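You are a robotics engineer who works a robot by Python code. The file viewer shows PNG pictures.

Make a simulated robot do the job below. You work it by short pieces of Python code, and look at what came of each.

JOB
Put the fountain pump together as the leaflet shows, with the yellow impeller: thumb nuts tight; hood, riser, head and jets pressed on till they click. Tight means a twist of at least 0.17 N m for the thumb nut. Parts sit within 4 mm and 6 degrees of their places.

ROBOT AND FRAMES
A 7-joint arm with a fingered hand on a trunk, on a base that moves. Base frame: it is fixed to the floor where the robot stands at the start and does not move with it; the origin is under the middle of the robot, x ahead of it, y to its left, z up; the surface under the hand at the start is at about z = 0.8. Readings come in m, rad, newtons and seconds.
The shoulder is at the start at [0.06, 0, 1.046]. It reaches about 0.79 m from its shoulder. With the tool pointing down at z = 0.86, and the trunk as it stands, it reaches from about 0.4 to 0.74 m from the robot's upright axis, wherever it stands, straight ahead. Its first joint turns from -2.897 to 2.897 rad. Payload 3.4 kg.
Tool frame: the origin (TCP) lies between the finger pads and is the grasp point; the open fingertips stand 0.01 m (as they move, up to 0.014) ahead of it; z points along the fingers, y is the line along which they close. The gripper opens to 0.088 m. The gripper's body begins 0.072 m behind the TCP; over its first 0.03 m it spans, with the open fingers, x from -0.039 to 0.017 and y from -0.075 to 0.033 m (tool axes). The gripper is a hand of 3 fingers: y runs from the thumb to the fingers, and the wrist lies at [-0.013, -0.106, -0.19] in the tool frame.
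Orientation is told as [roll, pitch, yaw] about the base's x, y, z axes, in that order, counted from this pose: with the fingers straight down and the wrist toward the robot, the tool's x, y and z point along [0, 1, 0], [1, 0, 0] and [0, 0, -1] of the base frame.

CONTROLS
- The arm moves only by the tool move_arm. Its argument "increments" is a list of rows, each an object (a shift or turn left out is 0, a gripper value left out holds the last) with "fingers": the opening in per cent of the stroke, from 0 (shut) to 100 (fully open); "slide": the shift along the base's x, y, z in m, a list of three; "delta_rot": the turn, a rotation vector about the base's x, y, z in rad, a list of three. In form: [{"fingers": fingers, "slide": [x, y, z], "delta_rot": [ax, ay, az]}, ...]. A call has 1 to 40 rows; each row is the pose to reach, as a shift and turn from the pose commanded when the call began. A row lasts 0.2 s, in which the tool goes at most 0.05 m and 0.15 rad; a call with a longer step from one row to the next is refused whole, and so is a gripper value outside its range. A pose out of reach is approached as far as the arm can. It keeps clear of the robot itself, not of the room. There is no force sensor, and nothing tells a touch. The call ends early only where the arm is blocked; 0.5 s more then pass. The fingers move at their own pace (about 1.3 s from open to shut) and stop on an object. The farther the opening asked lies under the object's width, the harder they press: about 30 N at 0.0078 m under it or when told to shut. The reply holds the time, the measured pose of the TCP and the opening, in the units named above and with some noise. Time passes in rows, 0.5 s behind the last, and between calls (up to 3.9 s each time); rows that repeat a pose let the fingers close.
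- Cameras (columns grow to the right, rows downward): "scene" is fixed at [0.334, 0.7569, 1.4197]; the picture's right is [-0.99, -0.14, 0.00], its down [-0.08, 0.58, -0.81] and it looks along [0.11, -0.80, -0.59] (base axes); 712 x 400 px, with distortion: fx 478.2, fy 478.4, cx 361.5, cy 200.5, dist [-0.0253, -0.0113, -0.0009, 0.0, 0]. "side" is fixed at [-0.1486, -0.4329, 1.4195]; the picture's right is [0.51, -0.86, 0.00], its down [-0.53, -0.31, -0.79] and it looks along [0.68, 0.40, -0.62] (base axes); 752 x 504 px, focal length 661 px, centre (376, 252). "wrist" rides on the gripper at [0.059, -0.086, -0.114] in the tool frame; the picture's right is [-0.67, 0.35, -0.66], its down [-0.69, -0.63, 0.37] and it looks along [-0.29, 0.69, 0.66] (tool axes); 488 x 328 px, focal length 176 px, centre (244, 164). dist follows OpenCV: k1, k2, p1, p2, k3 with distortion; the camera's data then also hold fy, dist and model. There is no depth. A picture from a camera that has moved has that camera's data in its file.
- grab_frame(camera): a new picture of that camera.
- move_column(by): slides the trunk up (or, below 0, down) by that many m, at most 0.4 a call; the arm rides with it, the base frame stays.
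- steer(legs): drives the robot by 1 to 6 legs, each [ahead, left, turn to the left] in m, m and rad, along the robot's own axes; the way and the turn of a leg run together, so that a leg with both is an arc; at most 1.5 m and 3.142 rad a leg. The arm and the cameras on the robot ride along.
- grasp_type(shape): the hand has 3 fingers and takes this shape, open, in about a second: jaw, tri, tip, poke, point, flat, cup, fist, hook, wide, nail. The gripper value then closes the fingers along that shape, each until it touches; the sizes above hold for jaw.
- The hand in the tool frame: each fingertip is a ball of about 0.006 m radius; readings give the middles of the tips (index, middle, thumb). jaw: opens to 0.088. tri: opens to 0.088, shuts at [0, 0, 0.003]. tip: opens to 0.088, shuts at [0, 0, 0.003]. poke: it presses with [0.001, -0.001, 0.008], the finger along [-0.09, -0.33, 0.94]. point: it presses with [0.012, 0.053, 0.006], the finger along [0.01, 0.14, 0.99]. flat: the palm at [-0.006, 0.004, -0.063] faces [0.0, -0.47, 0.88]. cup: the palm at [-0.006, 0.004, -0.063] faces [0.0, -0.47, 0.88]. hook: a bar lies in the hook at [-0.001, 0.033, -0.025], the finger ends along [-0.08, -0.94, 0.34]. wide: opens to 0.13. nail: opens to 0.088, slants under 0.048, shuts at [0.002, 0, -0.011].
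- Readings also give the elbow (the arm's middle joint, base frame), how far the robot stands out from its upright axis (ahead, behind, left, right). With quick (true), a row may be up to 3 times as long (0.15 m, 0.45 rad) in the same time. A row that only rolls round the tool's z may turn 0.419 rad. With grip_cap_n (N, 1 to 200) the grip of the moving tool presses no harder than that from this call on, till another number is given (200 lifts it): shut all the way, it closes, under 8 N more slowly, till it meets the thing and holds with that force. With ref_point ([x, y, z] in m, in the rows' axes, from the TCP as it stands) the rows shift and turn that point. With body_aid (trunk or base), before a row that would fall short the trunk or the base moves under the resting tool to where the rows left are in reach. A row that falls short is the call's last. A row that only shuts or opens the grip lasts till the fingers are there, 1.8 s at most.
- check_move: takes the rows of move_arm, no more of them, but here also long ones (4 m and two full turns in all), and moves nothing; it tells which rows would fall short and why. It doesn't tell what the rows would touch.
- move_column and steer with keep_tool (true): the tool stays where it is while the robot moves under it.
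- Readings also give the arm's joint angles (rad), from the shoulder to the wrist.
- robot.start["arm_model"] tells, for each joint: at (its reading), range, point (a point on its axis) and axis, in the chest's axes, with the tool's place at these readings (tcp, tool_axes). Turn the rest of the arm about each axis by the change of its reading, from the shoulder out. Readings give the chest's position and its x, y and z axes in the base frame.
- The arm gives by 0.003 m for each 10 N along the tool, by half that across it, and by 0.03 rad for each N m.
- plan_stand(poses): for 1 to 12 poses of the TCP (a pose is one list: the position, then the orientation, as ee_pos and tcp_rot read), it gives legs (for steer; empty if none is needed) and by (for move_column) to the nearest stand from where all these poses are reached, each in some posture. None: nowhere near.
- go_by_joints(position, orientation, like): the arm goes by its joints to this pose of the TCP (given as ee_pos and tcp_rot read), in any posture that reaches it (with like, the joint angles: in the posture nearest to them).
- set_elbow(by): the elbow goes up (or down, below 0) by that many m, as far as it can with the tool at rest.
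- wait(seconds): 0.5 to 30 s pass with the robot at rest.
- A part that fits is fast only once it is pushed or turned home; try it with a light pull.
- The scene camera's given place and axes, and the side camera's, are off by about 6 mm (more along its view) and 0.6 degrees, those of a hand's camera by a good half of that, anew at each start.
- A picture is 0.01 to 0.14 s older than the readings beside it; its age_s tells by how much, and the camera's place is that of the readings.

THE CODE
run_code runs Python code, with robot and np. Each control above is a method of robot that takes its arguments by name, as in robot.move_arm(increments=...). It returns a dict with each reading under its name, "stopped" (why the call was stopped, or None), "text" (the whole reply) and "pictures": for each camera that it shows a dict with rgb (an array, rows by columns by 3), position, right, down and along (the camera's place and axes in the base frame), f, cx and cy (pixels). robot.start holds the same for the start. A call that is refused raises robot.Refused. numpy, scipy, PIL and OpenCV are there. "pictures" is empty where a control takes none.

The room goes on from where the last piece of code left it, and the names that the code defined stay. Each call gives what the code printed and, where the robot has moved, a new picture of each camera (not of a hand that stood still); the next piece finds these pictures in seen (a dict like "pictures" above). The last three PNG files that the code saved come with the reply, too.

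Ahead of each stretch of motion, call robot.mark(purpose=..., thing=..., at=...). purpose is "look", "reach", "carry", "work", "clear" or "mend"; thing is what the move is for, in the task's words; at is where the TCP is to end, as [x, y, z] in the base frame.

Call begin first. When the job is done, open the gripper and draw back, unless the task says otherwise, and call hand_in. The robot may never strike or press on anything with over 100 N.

Request:
begin()

```text
The code runs in /workdir/runs/start0.
t: 0.0
ee_pos: [0.4052, -0.2875, 1.0625]
tcp_rot: [0.0, 0.0, -0.001]
gripper_width: 0.0879
shape: jaw
fingertips: [[0.0047, 0.0491, 0.0019], [-0.0085, 0.0493, 0.0031], [0.0002, -0.0497, 0.0011]]
joint angles: [0.944, 0.159, 0.056, 1.663, 0.593, 0.967, -1.148]
elbow: [0.1045, -0.0586, 1.2953]
trunk travel left (down, up): [-0.519, 0.071]
robot x, y, heading: [-0.0, -0.0012, -0.005]
stands out: [0.47, 0.245, 0.238, 0.35]
chest position: [0.0006, -0.0012, 1.0452]
chest axes: [[1.0, 0.0, 0.0005], [0.0, 1.0, -0.0001], [-0.0005, 0.0001, 1.0]]
at 0 s; pictures: scene, wrist, side
```

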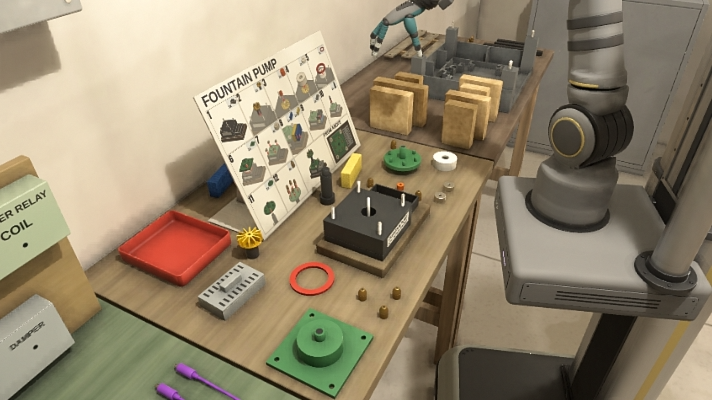

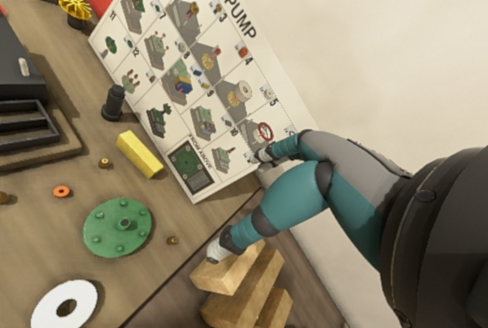

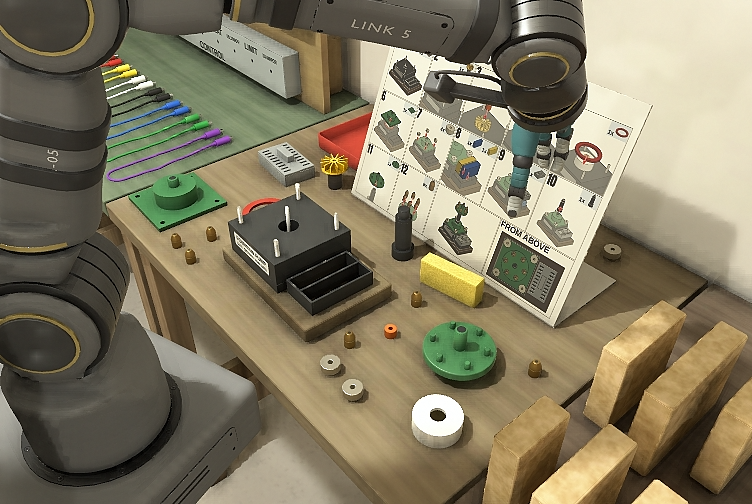

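```python
import numpy as np, cv2
from PIL import Image
st=robot.start
print(st.keys())
print(st['text'])
print(st['arm_model'])
P=st['pictures']
for k,v in P.items():
    print(k,{a:(b if a!='rgb' else b.shape) for a,b in v.items()})
    Image.fromarray(v['rgb']).save(f'{k}_0.png')
def crop(rgb,x0,y0,x1,y1,s,name):
    im=cv2.resize(rgb[y0:y1,x0:x1],None,fx=s,fy=s,interpolation=cv2.INTER_CUBIC)
    Image.fromarray(im).save(name)
crop(P['side']['rgb'],340,40,670,340,4,'a.png')
crop(P['scene']['rgb'],180,20,380,250,5,'b.png')
crop(P['wrist']['rgb'],80,0,320,220,5,'c.png')
```

```text
dict_keys(['stopped', 'text', 't', 'ee_pos', 'tcp_rot', 'gripper_width', 'shape', 'fingertips', 'joint angles', 'elbow', 'trunk travel left (down, up)', 'robot x, y, heading', 'stands out', 'chest position', 'chest axes', 'pictures', 'arm_model'])
t: 0.0
ee_pos: [0.4052, -0.2875, 1.0625]
tcp_rot: [0.0, 0.0, -0.001]
gripper_width: 0.0879
shape: jaw
fingertips: [[0.0047, 0.0491, 0.0019], [-0.0085, 0.0493, 0.0031], [0.0002, -0.0497, 0.0011]]
joint angles: [0.944, 0.159, 0.056, 1.663, 0.593, 0.967, -1.148]
elbow: [0.1045, -0.0586, 1.2953]
trunk travel left (down, up): [-0.519, 0.071]
robot x, y, heading: [-0.0, -0.0012, -0.005]
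stands out: [0.47, 0.245, 0.238, 0.35]
chest position: [0.0006, -0.0012, 1.0452]
chest axes: [[1.0, 0.0, 0.0005], [0.0, 1.0, -0.0001], [-0.0005, 0.0001, 1.0]]
{'at': [0.94492, 0.15952, 0.05533, 1.66382, 0.59341, 0.96779, -1.14825], 'range': [[-2.86234, 2.86234], [-1.46608, 2.05949], [-2.56563, 2.56563], [0.03491, 2.56563], [-2.86234, 2.86234], [-2.00713, 2.00713], [-3.00197, 3.00197]], 'point': [[0.0604, -0.0001, -0.1532], [0.0605, -0.0001, 0.0003], [0.0678, -0.0101, 0.0774], [0.1062, -0.0599, 0.2519], [0.1721, -0.1414, 0.2602], [0.3011, -0.3001, 0.2074], [0.3432, -0.3001, 0.1515]], 'axis': [[-0.0005, 0.0001, -1.0], [0.8104, 0.5859, -0.0004], [0.0936, -0.1289, 0.9872], [0.7772, 0.6292, 0.0084], [0.6108, -0.7512, -0.2501], [0.7288, 0.41, 0.5484], [0.6013, -0.0001, -0.799]], 'slides': [False, False, False, False, False, False, False], 'tcp': [0.4069, -0.2874, 0.0175], 'tool_axes': [[0.0002, 1.0, 0.0], [1.0, -0.0002, -0.0007], [-0.0007, 0.0, -1.0]]}
scene {'position': array([0.334 , 0.7569, 1.4197]), 'right': array([-0.9904, -0.1384,  0.    ]), 'down': array([-0.0816,  0.5841, -0.8076]), 'along': array([ 0.1117, -0.7998, -0.5898]), 'f': 478.2, 'cx': 361.5, 'cy': 200.5, 'fy': 478.4, 'dist': array([-0.0253, -0.0113, -0.0009,  0.    ,  0.    ]), 'model': 'radial', 'age_s': 0.04, 'rgb': (400, 712, 3)}
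wrist {'position': array([ 0.3218, -0.2279,  1.176 ]), 'right': array([ 0.3488, -0.6699,  0.6554]), 'down': array([-0.6293, -0.6857, -0.3659]), 'along': array([ 0.6945, -0.2848, -0.6607]), 'f': 175.5, 'cx': 244.0, 'cy': 164.0, 'age_s': 0.014, 'rgb': (328, 488, 3)}
side {'position': array([-0.1486, -0.4329,  1.4195]), 'right': array([ 0.5083, -0.8612,  0.    ]), 'down': array([-0.5327, -0.3144, -0.7857]), 'along': array([ 0.6766,  0.3994, -0.6186]), 'f': 661.0, 'cx': 376.0, 'cy': 252.0, 'age_s': 0.099, 'rgb': (504, 752, 3)}
at 0 s; pictures: a.png, b.png, c.png
```

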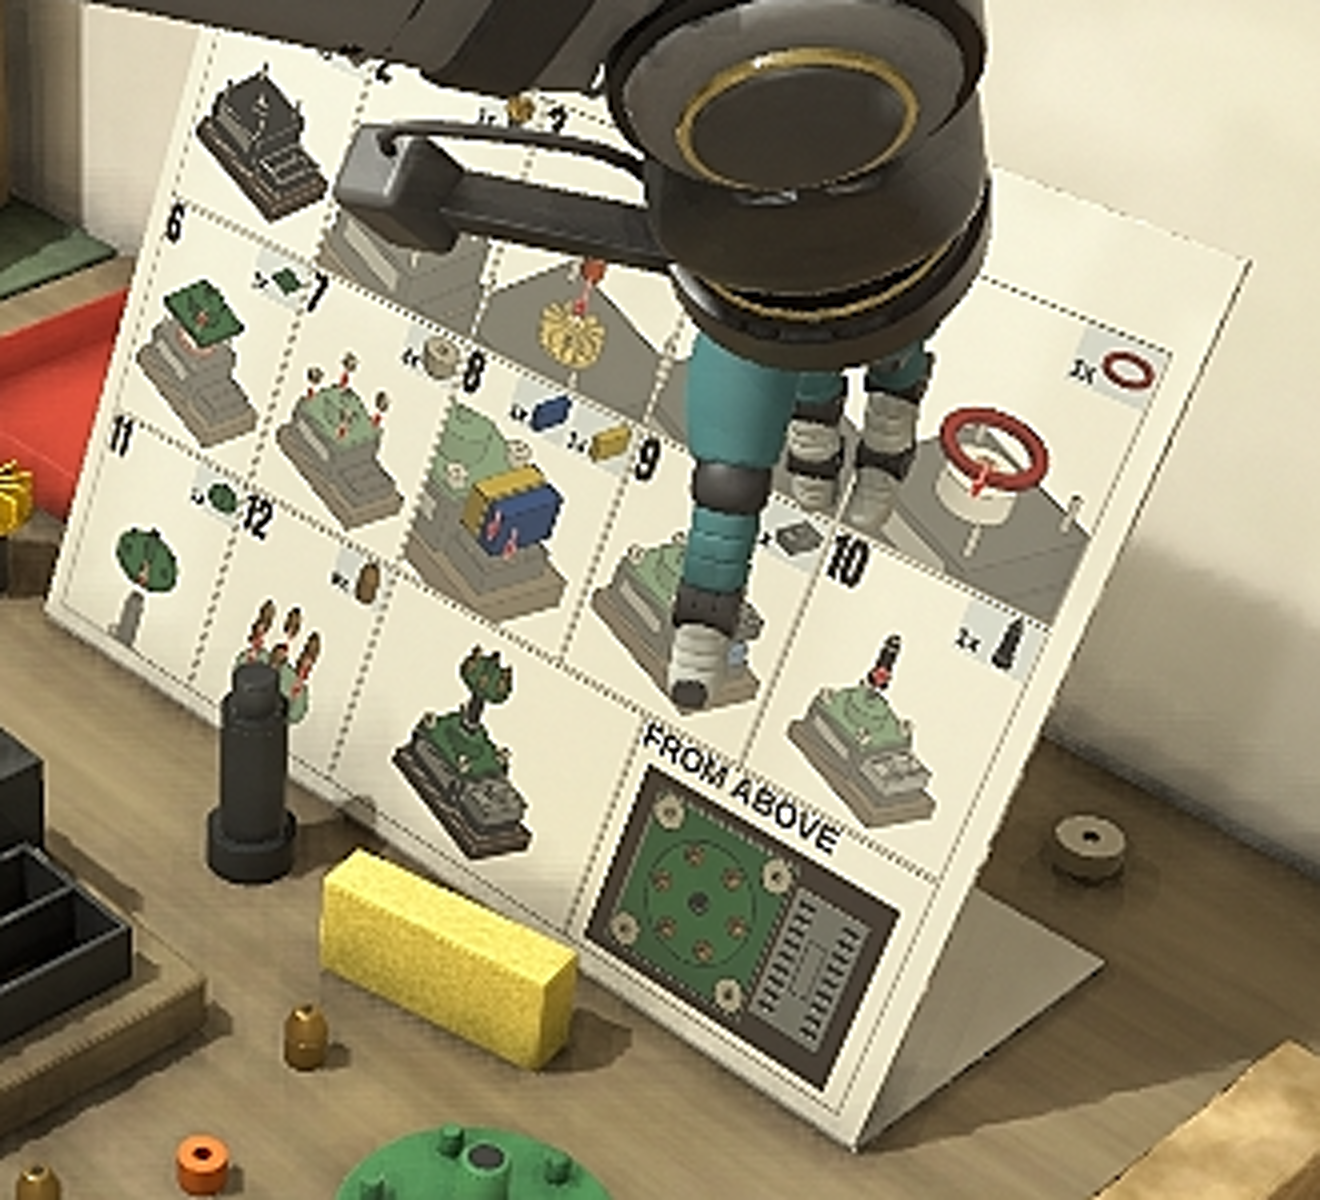

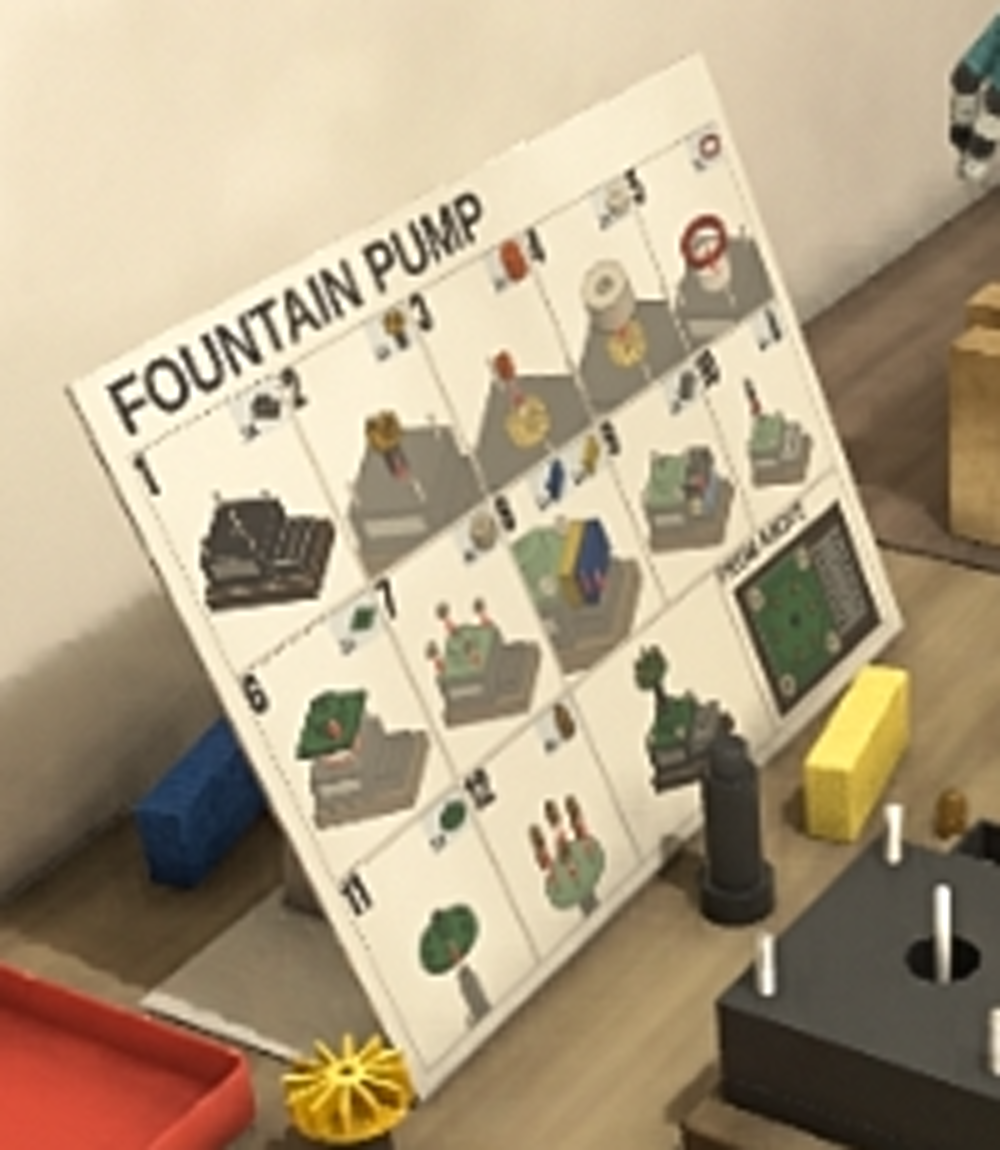

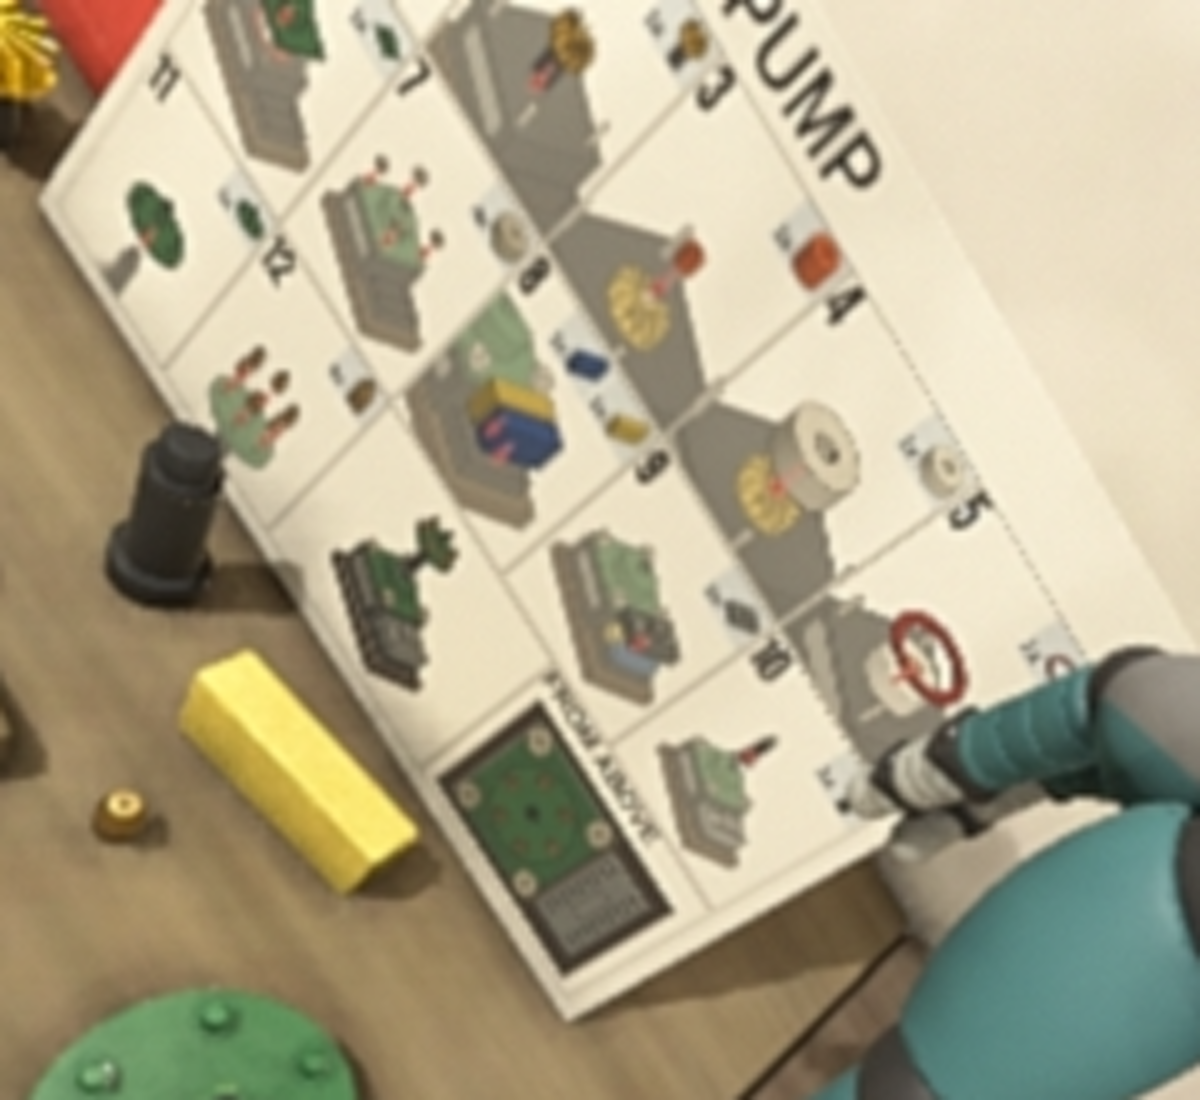

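```python
def grab(cam,n=1):
    fr=[];p=None
    for i in range(n):
        r=robot.grab_frame(camera=cam)
        p=r['pictures'][cam]; fr.append(p['rgb'].astype(np.float32))
    p=dict(p); p['rgb']=np.clip(np.mean(fr,0)+.5,0,255).astype(np.uint8); p['fr']=fr
    return p
import time
t0=time.time()
S0=grab('scene',8); D0=grab('side',8); W0=grab('wrist',8)
print(time.time()-t0)
print([np.abs(p['fr'][0]-p['fr'][1]).mean() for p in (S0,D0,W0)])
crop(D0['rgb'],110,130,400,350,4,'a.png')
crop(D0['rgb'],290,230,640,470,4,'b.png')
crop(S0['rgb'],100,130,480,400,3.5,'c.png')
print(robot.grab_frame(camera='side')['text'])
```

```text
11.7990403175354
[np.float32(0.7995166), np.float32(0.7995205), np.float32(4.868232)]
taken
at 0 s; pictures: a.png, b.png, c.png
```

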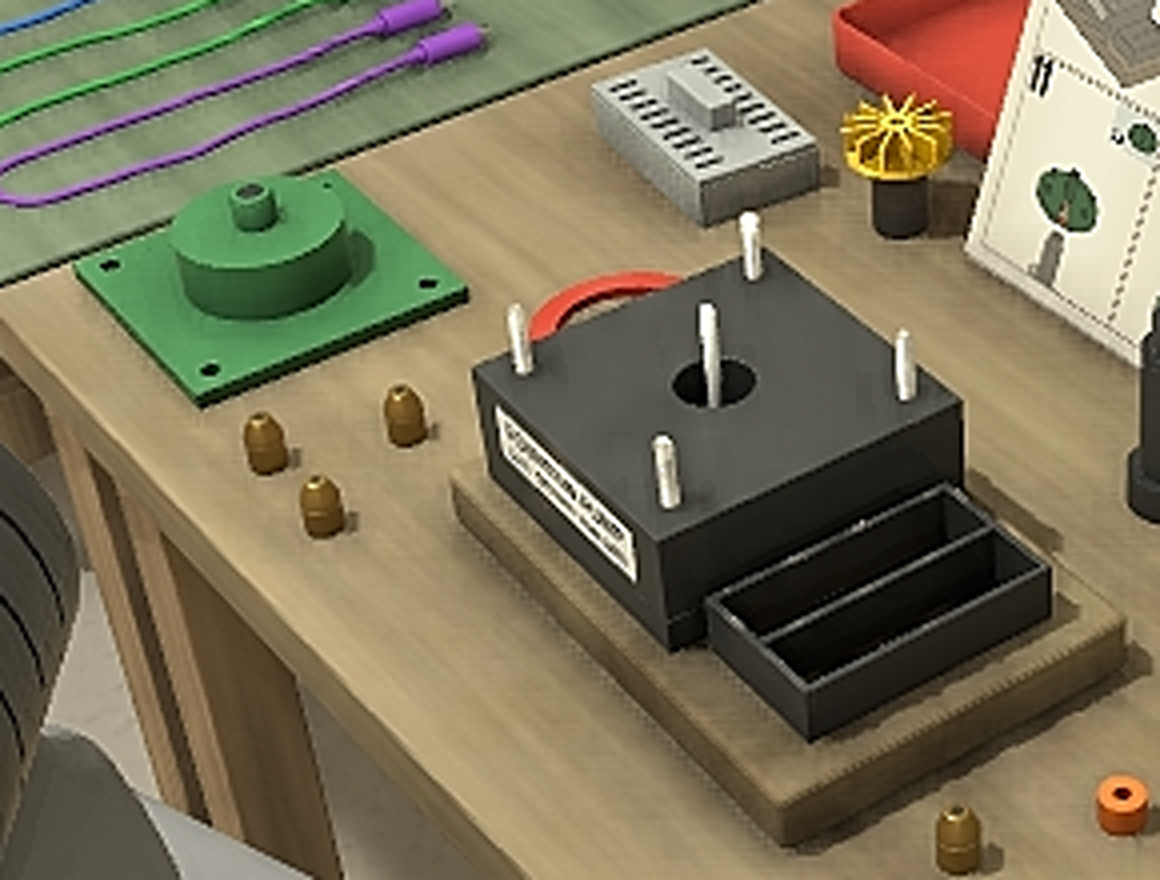

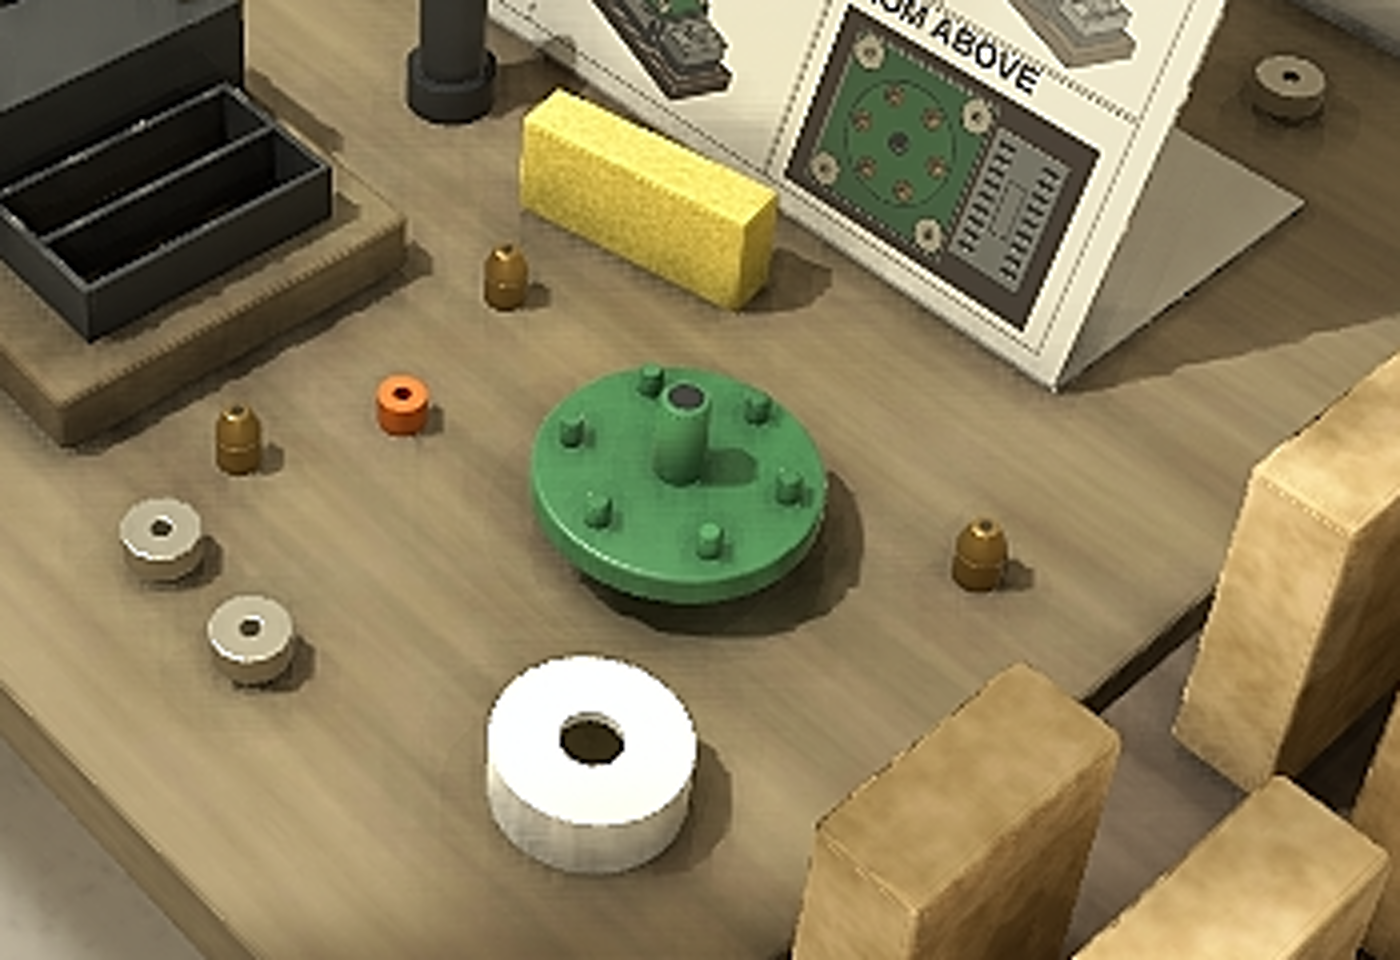

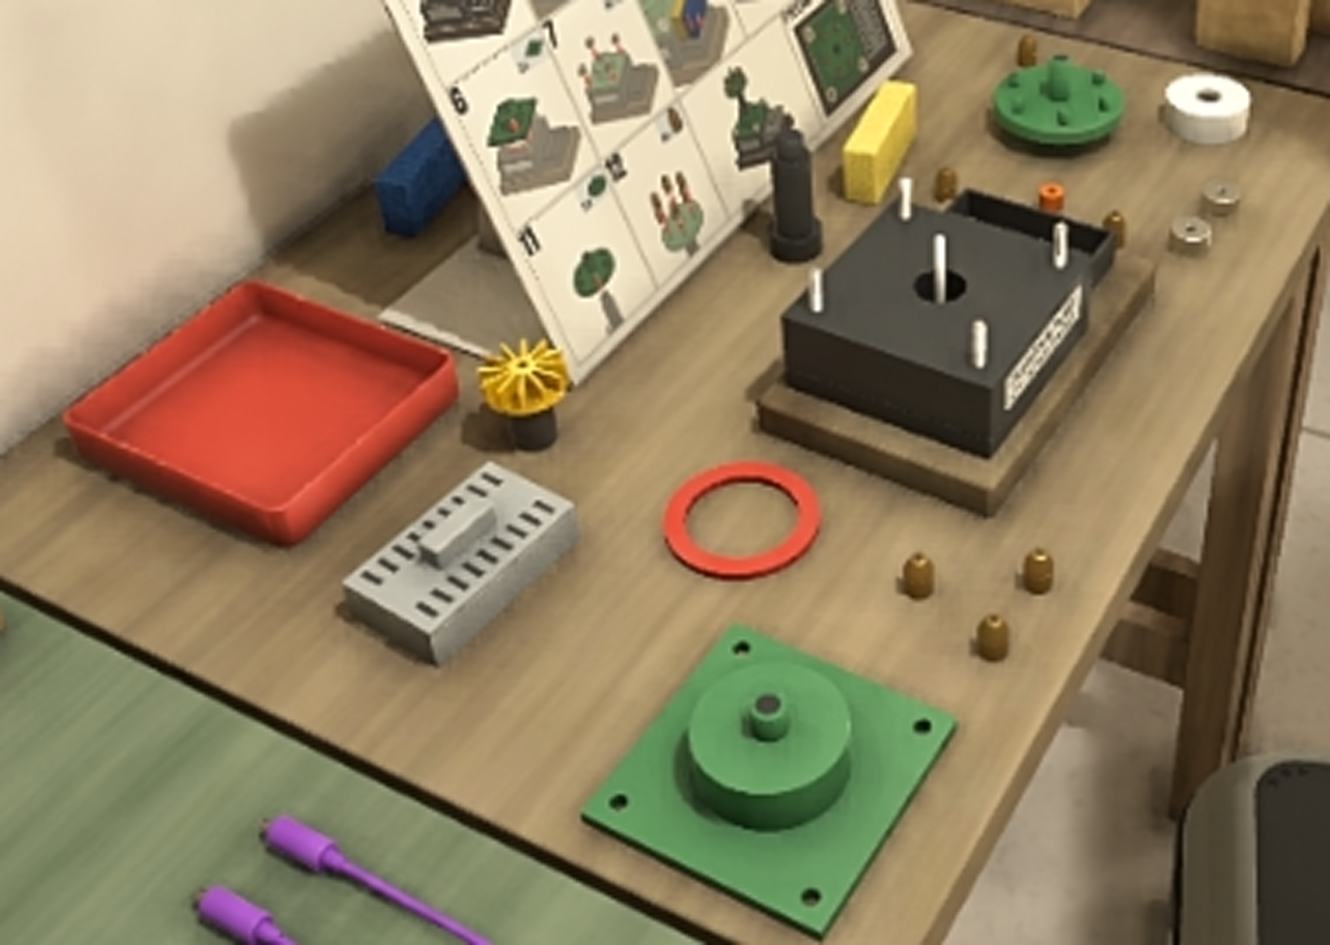

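```python
from scipy.spatial.transform import Rotation as Rot
from scipy.optimize import least_squares
def camR(c): 
    R=np.array([c['right'],c['down'],c['along']],float)
    U,_,Vt=np.linalg.svd(R); return U@Vt
def Kd(c):
    K=np.array([[c['f'],0,c['cx']],[0,c.get('fy',c['f']),c['cy']],[0,0,1.]])
    return K,np.array(c.get('dist',np.zeros(5)),float)
def proj(c,X):
    X=np.atleast_2d(np.array(X,float)); Y=(X-c['position'])@camR(c).T
    K,d=Kd(c); x=Y[:,0]/Y[:,2]; y=Y[:,1]/Y[:,2]; r2=x*x+y*y
    k=1+d[0]*r2+d[1]*r2*r2+d[4]*r2**3
    xd=x*k+2*d[2]*x*y+d[3]*(r2+2*x*x); yd=y*k+d[2]*(r2+2*y*y)+2*d[3]*x*y
    return np.stack([K[0,0]*xd+K[0,2],K[1,1]*yd+K[1,2]],1)
def ray(c,uv):
    K,d=Kd(c); n=cv2.undistortPoints(np.array([[uv]],float),K,d)[0,0]
    v=camR(c).T@np.array([n[0],n[1],1]); return v/np.linalg.norm(v)
def onz(c,uv,z):
    v=ray(c,uv); p=np.array(c['position']); return p+v*(z-p[2])/v[2]
def tri(*obs):
    A=np.zeros((3,3));b=np.zeros(3)
    for c,uv in obs:
        v=ray(c,uv);M=np.eye(3)-np.outer(v,v);A+=M;b+=M@c['position']
    X=np.linalg.solve(A,b)
    return X,[np.round(proj(c,X)[0]-uv,1) for c,uv in obs]
# pixel convention: continuous coords, pixel i covers [i,i+1)
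def zoom(c,x0,y0,x1,y1,s,name,pts=None,grid=10,gamma=1.0,lines=None):
    rgb=c['rgb'] if isinstance(c,dict) else c
    x0=max(0,int(x0));y0=max(0,int(y0));x1=min(rgb.shape[1],int(x1));y1=min(rgb.shape[0],int(y1))
    im=cv2.resize(rgb[y0:y1,x0:x1],None,fx=s,fy=s,interpolation=cv2.INTER_CUBIC)
    if gamma!=1: im=(255*(im/255.)**gamma).astype(np.uint8)
    im=np.ascontiguousarray(im)
    if grid:
        for x in range((x0//grid+1)*grid,x1,grid):
            cv2.line(im,(int((x-x0)*s),0),(int((x-x0)*s),8),(0,255,255),1); 
            cv2.putText(im,str(x),(int((x-x0)*s)-12,20),0,0.38,(0,255,255),1)
        for y in range((y0//grid+1)*grid,y1,grid):
            cv2.line(im,(0,int((y-y0)*s)),(8,int((y-y0)*s)),(0,255,255),1)
            cv2.putText(im,str(y),(10,int((y-y0)*s)+4),0,0.38,(0,255,255),1)
    if pts is not None:
        for p in np.atleast_2d(pts):
            q=(int(round((p[0]-x0)*s)),int(round((p[1]-y0)*s)))
            cv2.circle(im,q,2,(255,0,255),-1)
    if lines is not None:
        for L in lines:
            q=np.round((np.array(L)-[x0,y0])*s*16).astype(np.int32)
            cv2.polylines(im,[q],False,(255,0,255),1,cv2.LINE_AA,4)
    if name: Image.fromarray(im).save(name)
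    return im
np.set_printoptions(precision=4,suppress=True,linewidth=160)
# rough from earlier crops
def dA(x,y): return (110+x/4,130+y/4)
def dB(x,y): return (290+x/4,230+y/4)
def sC(x,y): return (100+x/3.5,130+y/3.5)
F={
'stud_FL_top':(sC(979,324),dA(516,309)),
'stud_FR_top':(sC(1060,226),dA(663,440)),
'stud_BL_top':(sC(815,272),dA(750,216)),
'stud_BR_top':(sC(905,181),dA(903,334)),
'shaft_top':(sC(940,238),dA(708,308)),
'well':(sC(940,286),dA(714,382)),
'hous_FL':(sC(992,392),dA(472,368)),
'cover_h1':(sC(741,648),dA(428,284)),
'cover_h2':(sC(922,726),dA(210,370)),
'cover_h3':(sC(811,896),dA(110,265)),
'cover_top':(sC(768,704),dA(250,191)),
'imp_top':(sC(523,365),dA(899,118)),
'bush':(sC(1051,190),dB(402,393)),
'cap':(sC(1208,95),dB(592,738)),
'nut1':(sC(1190,229),dB(161,527)),
'nut2':(sC(1221,191),dB(250,627)),
'jetA':(sC(918,556),dA(401,389)),
'jetB':(sC(1039,552),dA(318,480)),
'jetC':(sC(993,618),dA(261,416)),
'jetD':(sC(1115,213),dB(236,410)),
'jetE':(sC(946,169),dB(506,249)),
'jetF':(sC(1027,38),dB(985,525)),
'head_top':(sC(1059,60),dB(685,397)),
'leaf_BL':(sC(577,385),dA(966,251)),
'leaf_BR':(sC(912,52),dB(1057,390)),
}
for k,(a,b) in F.items():
    print(k,*tri((S0,a),(D0,b)))
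zoom(W0,0,0,488,328,3,'a.png',grid=20)
```

```text
stud_FL_top [0.3968 0.1118 0.9044] [array([-2.6, -2.3]), array([-3.1,  3.1])]
stud_FR_top [0.3629 0.0229 0.9045] [array([-2.3, -2.1]), array([-3.2,  3.3])]
stud_BL_top [0.4858 0.0779 0.9031] [array([-2.5, -2.7]), array([-3. ,  3.6])]
stud_BR_top [ 0.4514 -0.0108  0.9037] [array([-2.2, -2.4]), array([-3. ,  3.7])]
shaft_top [0.424  0.0497 0.91  ] [array([-2.3, -2.3]), array([-3. ,  3.3])]
well [0.4238 0.0504 0.8789] [array([-2.4, -2.3]), array([-3. ,  3.2])]
hous_FL [0.3885 0.1301 0.8774] [array([-3. , -2.6]), array([-3.6,  3.3])]
cover_h1 [0.4913 0.2524 0.8122] [array([-2.8, -2.5]), array([-2.8,  2.6])]
cover_h2 [0.4017 0.2857 0.8128] [array([-3.1, -2.4]), array([-3.1,  2.4])]
cover_h3 [0.4349 0.3753 0.8129] [array([-3.5, -2.8]), array([-3.1,  2.3])]
cover_top [0.4633 0.3137 0.8526] [array([-3.2, -2.7]), array([-2.9,  2.6])]
imp_top [0.6371 0.1157 0.8553] [array([-2.7, -3.1]), array([-2.7,  3.7])]
bush [ 0.3756 -0.1401  0.8171] [array([-2. , -1.9]), array([-3.3,  3.6])]
cap [ 0.2766 -0.2557  0.8276] [array([-2. , -1.7]), array([-4. ,  4.3])]
nut1 [ 0.2874 -0.106   0.8189] [array([-2.4, -1.8]), array([-4. ,  3.7])]
nut2 [ 0.2679 -0.15    0.8194] [array([-2.3, -1.7]), array([-4. ,  3.9])]
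jetA [0.4158 0.1971 0.8269] [array([-2.9, -2.4]), array([-3.2,  2.8])]
jetB [0.3586 0.1862 0.8264] [array([-3.1, -2.3]), array([-3.6,  2.8])]
jetC [0.3763 0.2311 0.8269] [array([-3.2, -2.4]), array([-3.5,  2.7])]
jetD [ 0.3338 -0.1041  0.8277] [array([-2.1, -1.8]), array([-3.4,  3.5])]
jetE [ 0.4438 -0.1414  0.8266] [array([-1.9, -2. ]), array([-3. ,  3.6])]
jetF [ 0.4068 -0.3219  0.8266] [array([-1.7, -1.9]), array([-3.4,  4.2])]
head_top [ 0.3789 -0.2341  0.8598] [array([-1.8, -1.9]), array([-3.4,  4. ])]
leaf_BL [0.6254 0.0768 0.8093] [array([-2.5, -2.8]), array([-2.7,  3.5])]
leaf_BR [ 0.4907 -0.3189  0.8099] [array([-1.5, -1.9]), array([-2.9,  3.8])]
at 0 s; pictures: a.png
```

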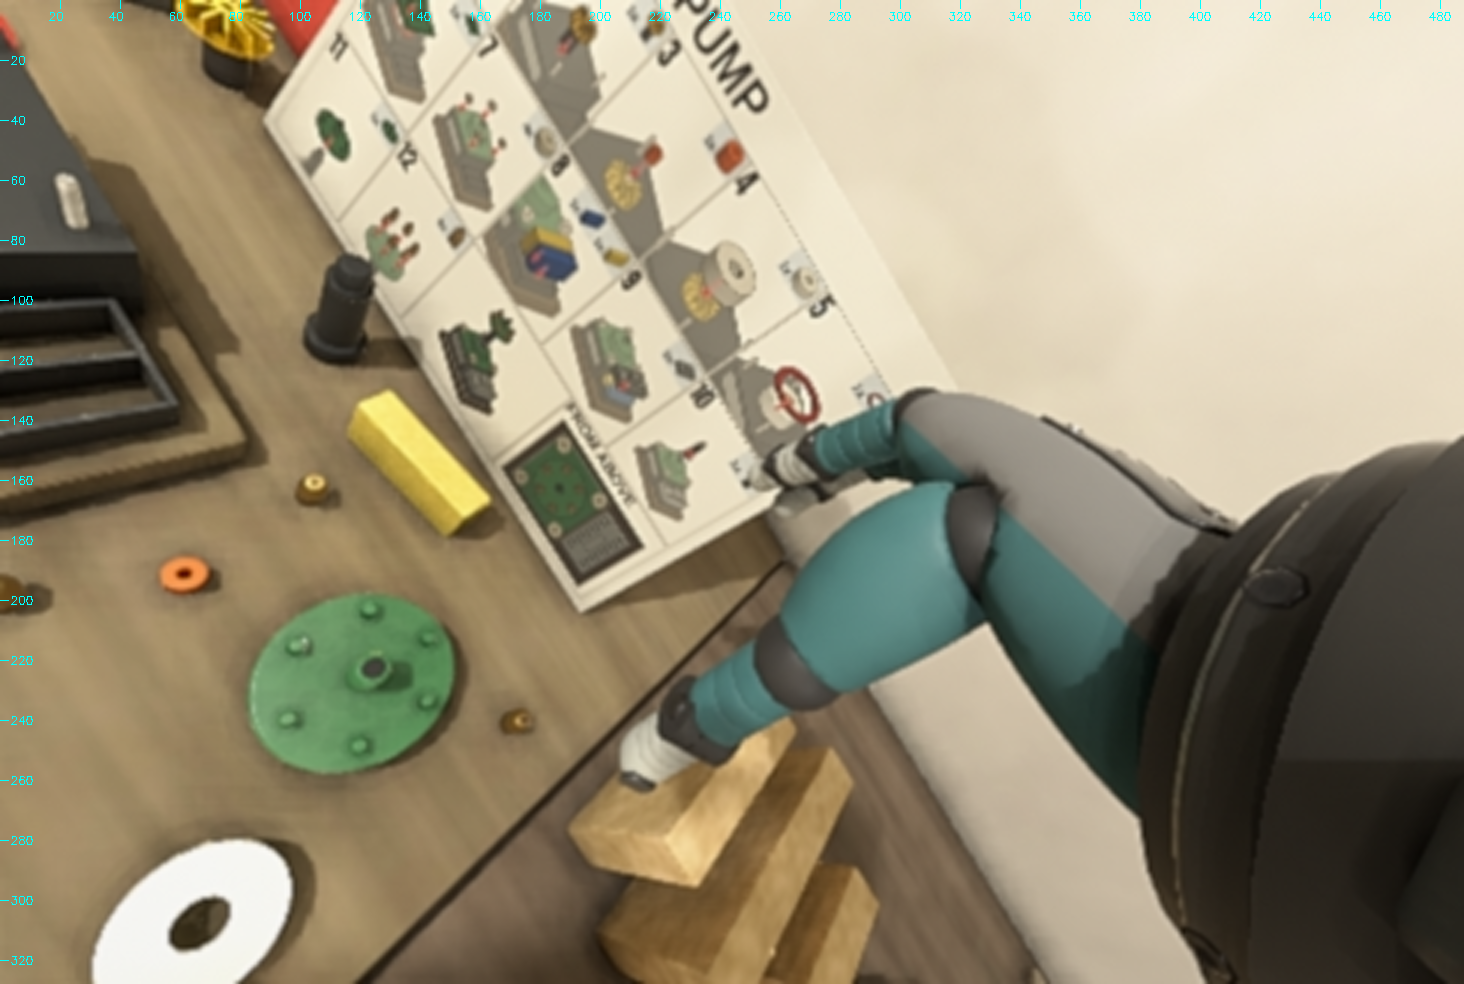

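```python
tcp=np.array(st['ee_pos']); R0=np.array([[0,1,0],[1,0,0],[0,0,-1.]]).T
def Rtool(rpy): return Rot.from_euler('xyz',rpy).as_matrix()@R0
tips=tcp+np.array(st['fingertips'])@Rtool(st['tcp_rot']).T
print(tips)
zoom(D0,480,110,660,290,7,'a.png',pts=proj(D0,tips))
zoom(S0,350,0,470,80,10,'b.png',pts=proj(S0,tips))
zoom(S0,170,130,290,250,9,'c.png',gamma=0.7)
print(proj(W0,tips))
```

```text
[[ 0.4543 -0.2828  1.0606]
 [ 0.4545 -0.296   1.0594]
 [ 0.3555 -0.2873  1.0614]]
[[251.0559 160.6787]
 [258.4378 169.4823]
 [208.307  256.9024]]
at 0 s; pictures: a.png, b.png, c.png
```

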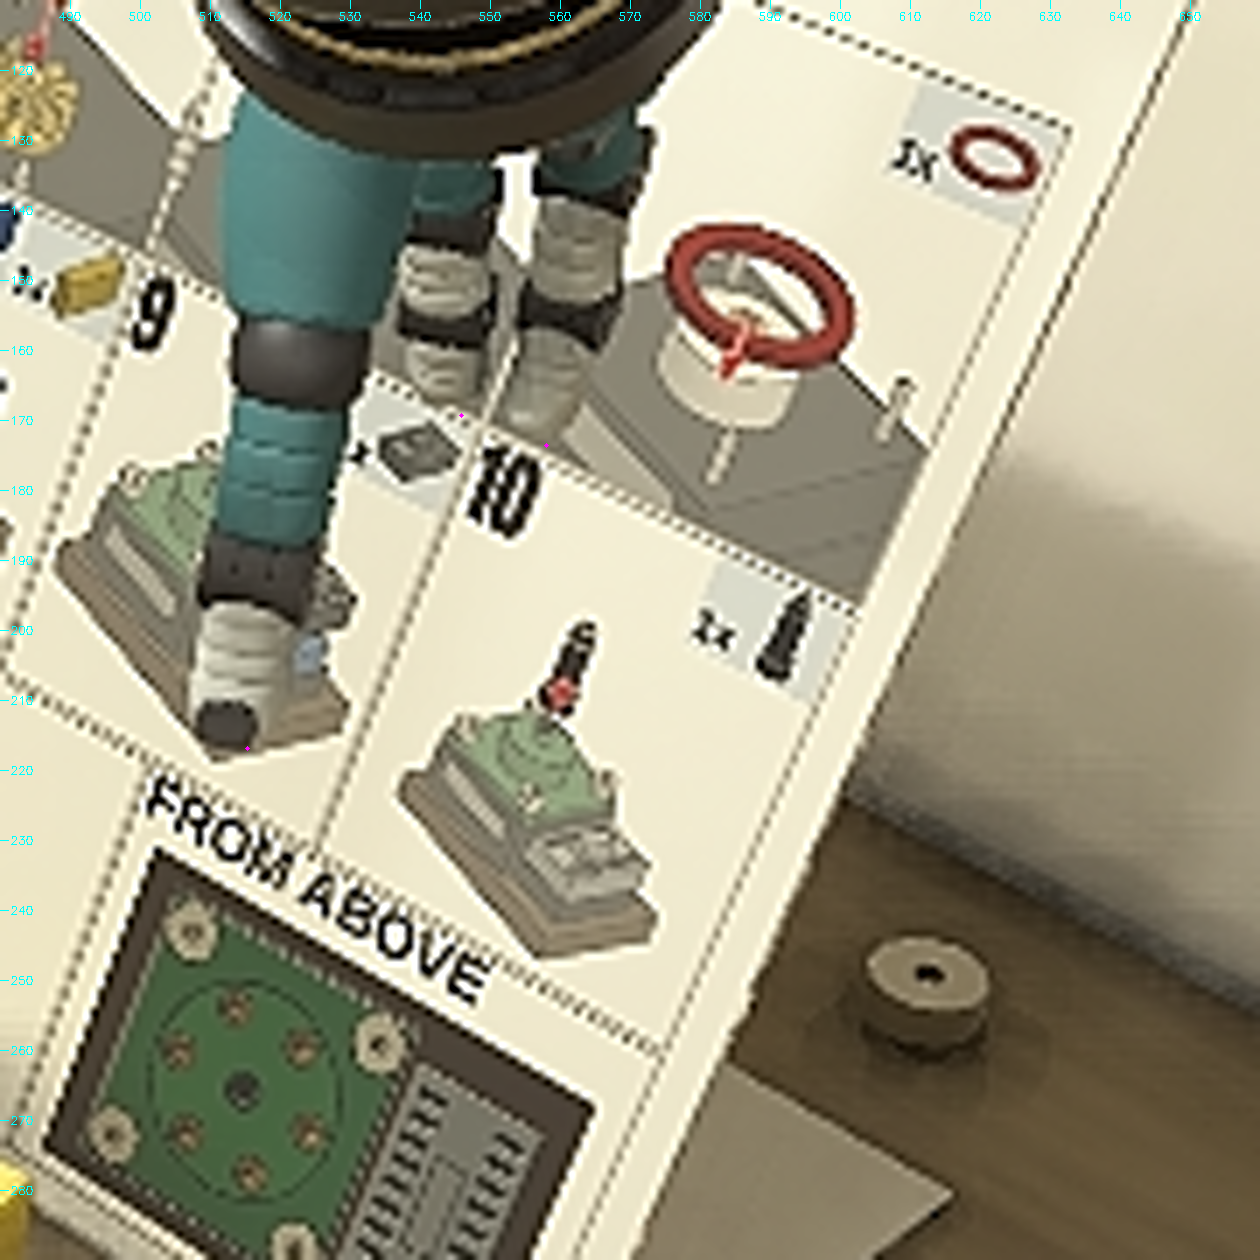

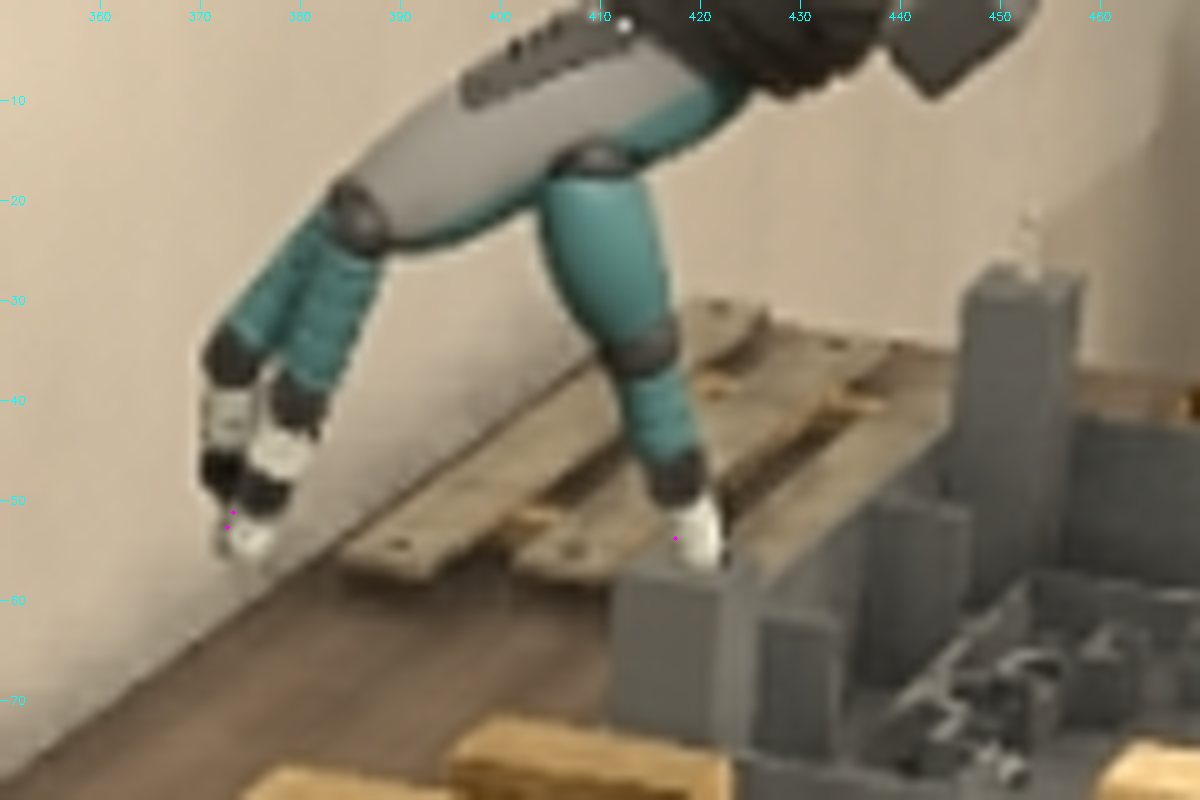

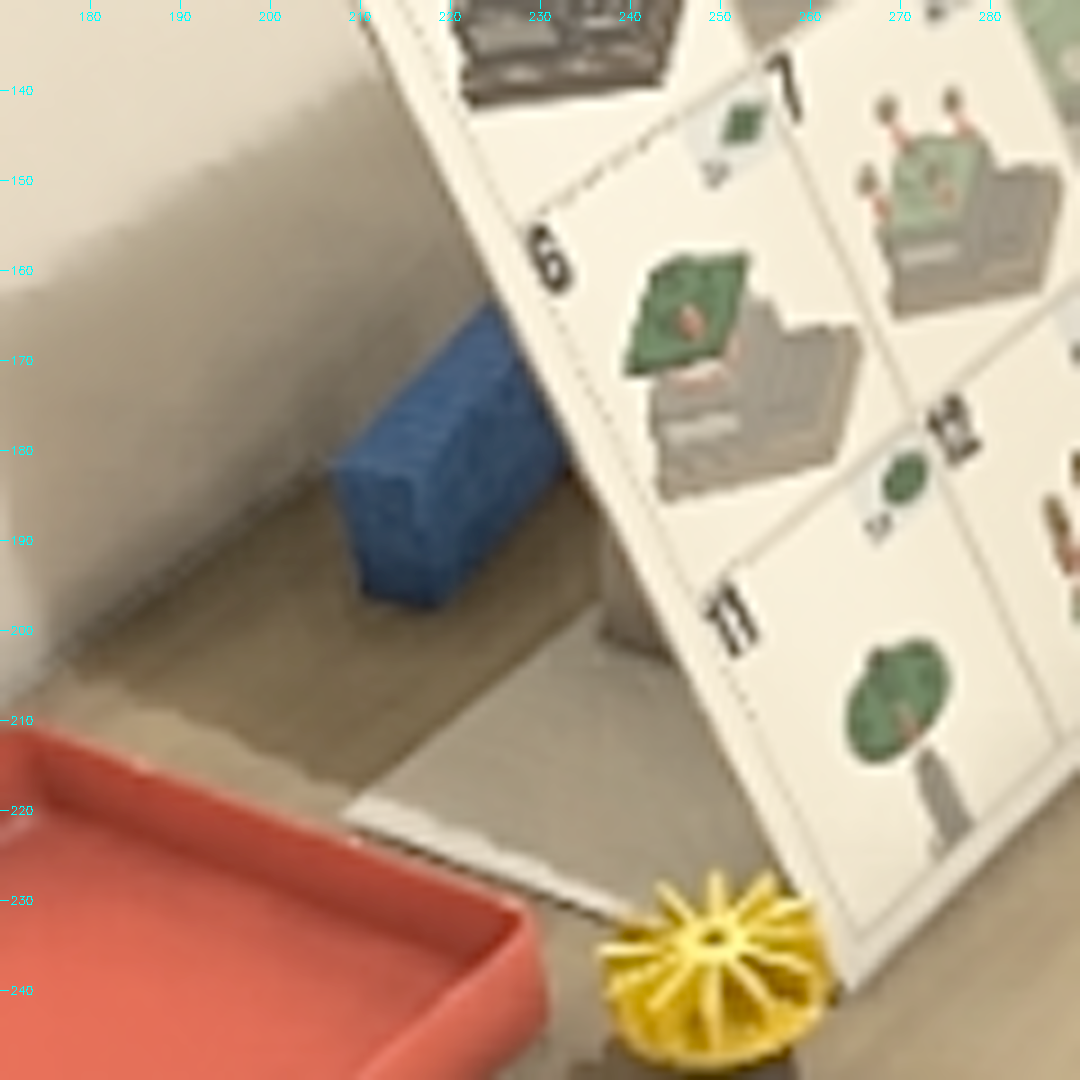

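```python
def adj(c,p):
    c=dict(c); R=camR(c); R=Rot.from_rotvec(p[3:6]).as_matrix()@R   # cam-frame rotation
    c['position']=np.array(c['position'])+p[:3]@camR(c); c['right'],c['down'],c['along']=R
    return c
Wobs={'bush':(184,573),'cap':(199,923),'head_top':(373,667),'jetE':(314,484),'jetF':(521,720),'stud_BR_top':(66,182),'leaf_BL':(263,120),'leaf_BR':(582,612)}
Wobs={k:np.array(v)/3 for k,v in Wobs.items()}
names=list(F); X0=np.array([tri((S0,F[k][0]),(D0,F[k][1]))[0] for k in names])
def res(p):
    s=adj(S0,p[:6]);d=adj(D0,p[6:12]);w=adj(W0,p[12:18]);X=p[18:].reshape(-1,3)
    r=[(proj(s,X)-np.array([F[k][0] for k in names])).ravel()/.4,(proj(d,X)-np.array([F[k][1] for k in names])).ravel()/.4]
    r.append(np.concatenate([proj(w,X[names.index(k)])[0]-v for k,v in Wobs.items()])/.5)
    r.append((proj(d,tips)-[[543.5,164],[555.5,168.5],[512.8,211.8]]).ravel()/1.5)
    r.append((proj(s,tips[[0,2]])-[[375.5,53],[420,53.5]]).ravel()/1.)
    sg=np.array([.005,.005,.008,.008,.008,.008])
    r+= [p[:6]/sg,p[6:12]/sg,p[12:18]/sg*2]
    g=lambda ks:X[[names.index(k) for k in ks],2]
    for ks in (['jetA','jetB','jetC','jetD','jetE','jetF'],['cover_h1','cover_h2','cover_h3'],['leaf_BL','leaf_BR']):
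        z=g(ks); r.append((z-z.mean())/.0007)
    return np.concatenate(r)
o=least_squares(res,np.r_[np.zeros(18),X0.ravel()],x_scale=0.01)
p=o.x;print(p[:18].reshape(3,6),np.sqrt(np.mean(o.fun**2)))
S=adj(S0,p[:6]);D=adj(D0,p[6:12]);W=adj(W0,p[12:18]); pS,pD,pW=p[:6],p[6:12],p[12:18]
XX=dict(zip(names,p[18:].reshape(-1,3)))
for k in names: print(k,XX[k])
print(proj(D,tips),proj(S,tips),proj(W,tips))
print('leaf TR',tri((S,(319.4,30.8)),(D,(652,104.5))))
zt=0.80
for n,c,uv in [('plate BR',D,(616,280.5)),('plate BL',S,(208,221)),('blue1',S,(210,196.5)),('blue2',S,(219,197.5)),('blue3',S,(233.5,182)),('wall1',S,(176,204)),('wall2',S,(206,182)),('wall3',D,(602,225)),('wall4',D,(660,256))]:
    print(n,onz(c,uv,zt))
print('nut3',onz(D,(612.7,249),XX['nut1'][2]))
```

```text
[[ 0.001  -0.0025  0.0011 -0.0005  0.0096 -0.0059]
 [ 0.0009  0.003  -0.0034  0.0051 -0.0011  0.002 ]
 [-0.0024 -0.0014 -0.0019  0.0033  0.0017 -0.0005]] 0.4125628240163528
stud_FL_top [0.3998 0.1081 0.8995]
stud_FR_top [0.3662 0.0191 0.8997]
stud_BL_top [0.4898 0.0744 0.8986]
stud_BR_top [ 0.4557 -0.0147  0.899 ]
shaft_top [0.4276 0.0461 0.9054]
well [0.4275 0.0466 0.8739]
hous_FL [0.3917 0.1262 0.8723]
cover_h1 [0.4952 0.2489 0.8061]
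cover_h2 [0.4046 0.2818 0.8062]
cover_h3 [0.4379 0.3719 0.806 ]
cover_top [0.4665 0.3103 0.8465]
imp_top [0.6425 0.1125 0.8505]
bush [ 0.3805 -0.1448  0.8111]
cap [ 0.2813 -0.2614  0.8213]
nut1 [ 0.2913 -0.1109  0.8129]
nut2 [ 0.2719 -0.1551  0.8133]
jetA [0.4192 0.1932 0.8209]
jetB [0.3614 0.182  0.8206]
jetC [0.3792 0.2271 0.8208]
jetD [ 0.3381 -0.1087  0.8213]
jetE [ 0.4489 -0.1464  0.8209]
jetF [ 0.4125 -0.328   0.8208]
head_top [ 0.3842 -0.2393  0.8542]
leaf_BL [0.6311 0.0736 0.8041]
leaf_BR [ 0.4979 -0.3249  0.8037]
[[543.6434 163.6949]
 [555.7039 167.9726]
 [512.9368 210.7725]] [[375.9469  53.8208]
 [376.5582  52.3515]
 [420.9177  54.5603]] [[253.5497 161.4623]
 [260.8062 170.139 ]
 [212.8795 256.7145]]
leaf TR (array([ 0.5966, -0.3552,  1.0858]), [array([-0.1, -0.3]), array([-0.3,  0.6])])
plate BR [ 0.6377 -0.3694  0.8   ]
plate BL [0.7703 0.0263 0.8   ]
blue1 [ 0.8012 -0.0587  0.8   ]
blue2 [ 0.7794 -0.0576  0.8   ]
blue3 [ 0.7692 -0.1216  0.8   ]
wall1 [ 0.8651 -0.0217  0.8   ]
wall2 [ 0.8339 -0.1133  0.8   ]
wall3 [ 0.7615 -0.3148  0.8   ]
wall4 [ 0.7276 -0.4113  0.8   ]
nut3 [ 0.6905 -0.3478  0.8129]
at 0 s; pictures: none, as the robot has not moved
```

```python
zoom(S0,400,120,712,400,4,'a.png',grid=20,gamma=0.7)
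zoom(D0,0,180,400,504,3.5,'b.png',grid=20,gamma=0.7)
zoom(S0,0,0,400,400,3.2,'c.png',grid=20,gamma=0.9)
```

```text
at 0 s; pictures: a.png, b.png, c.png
```

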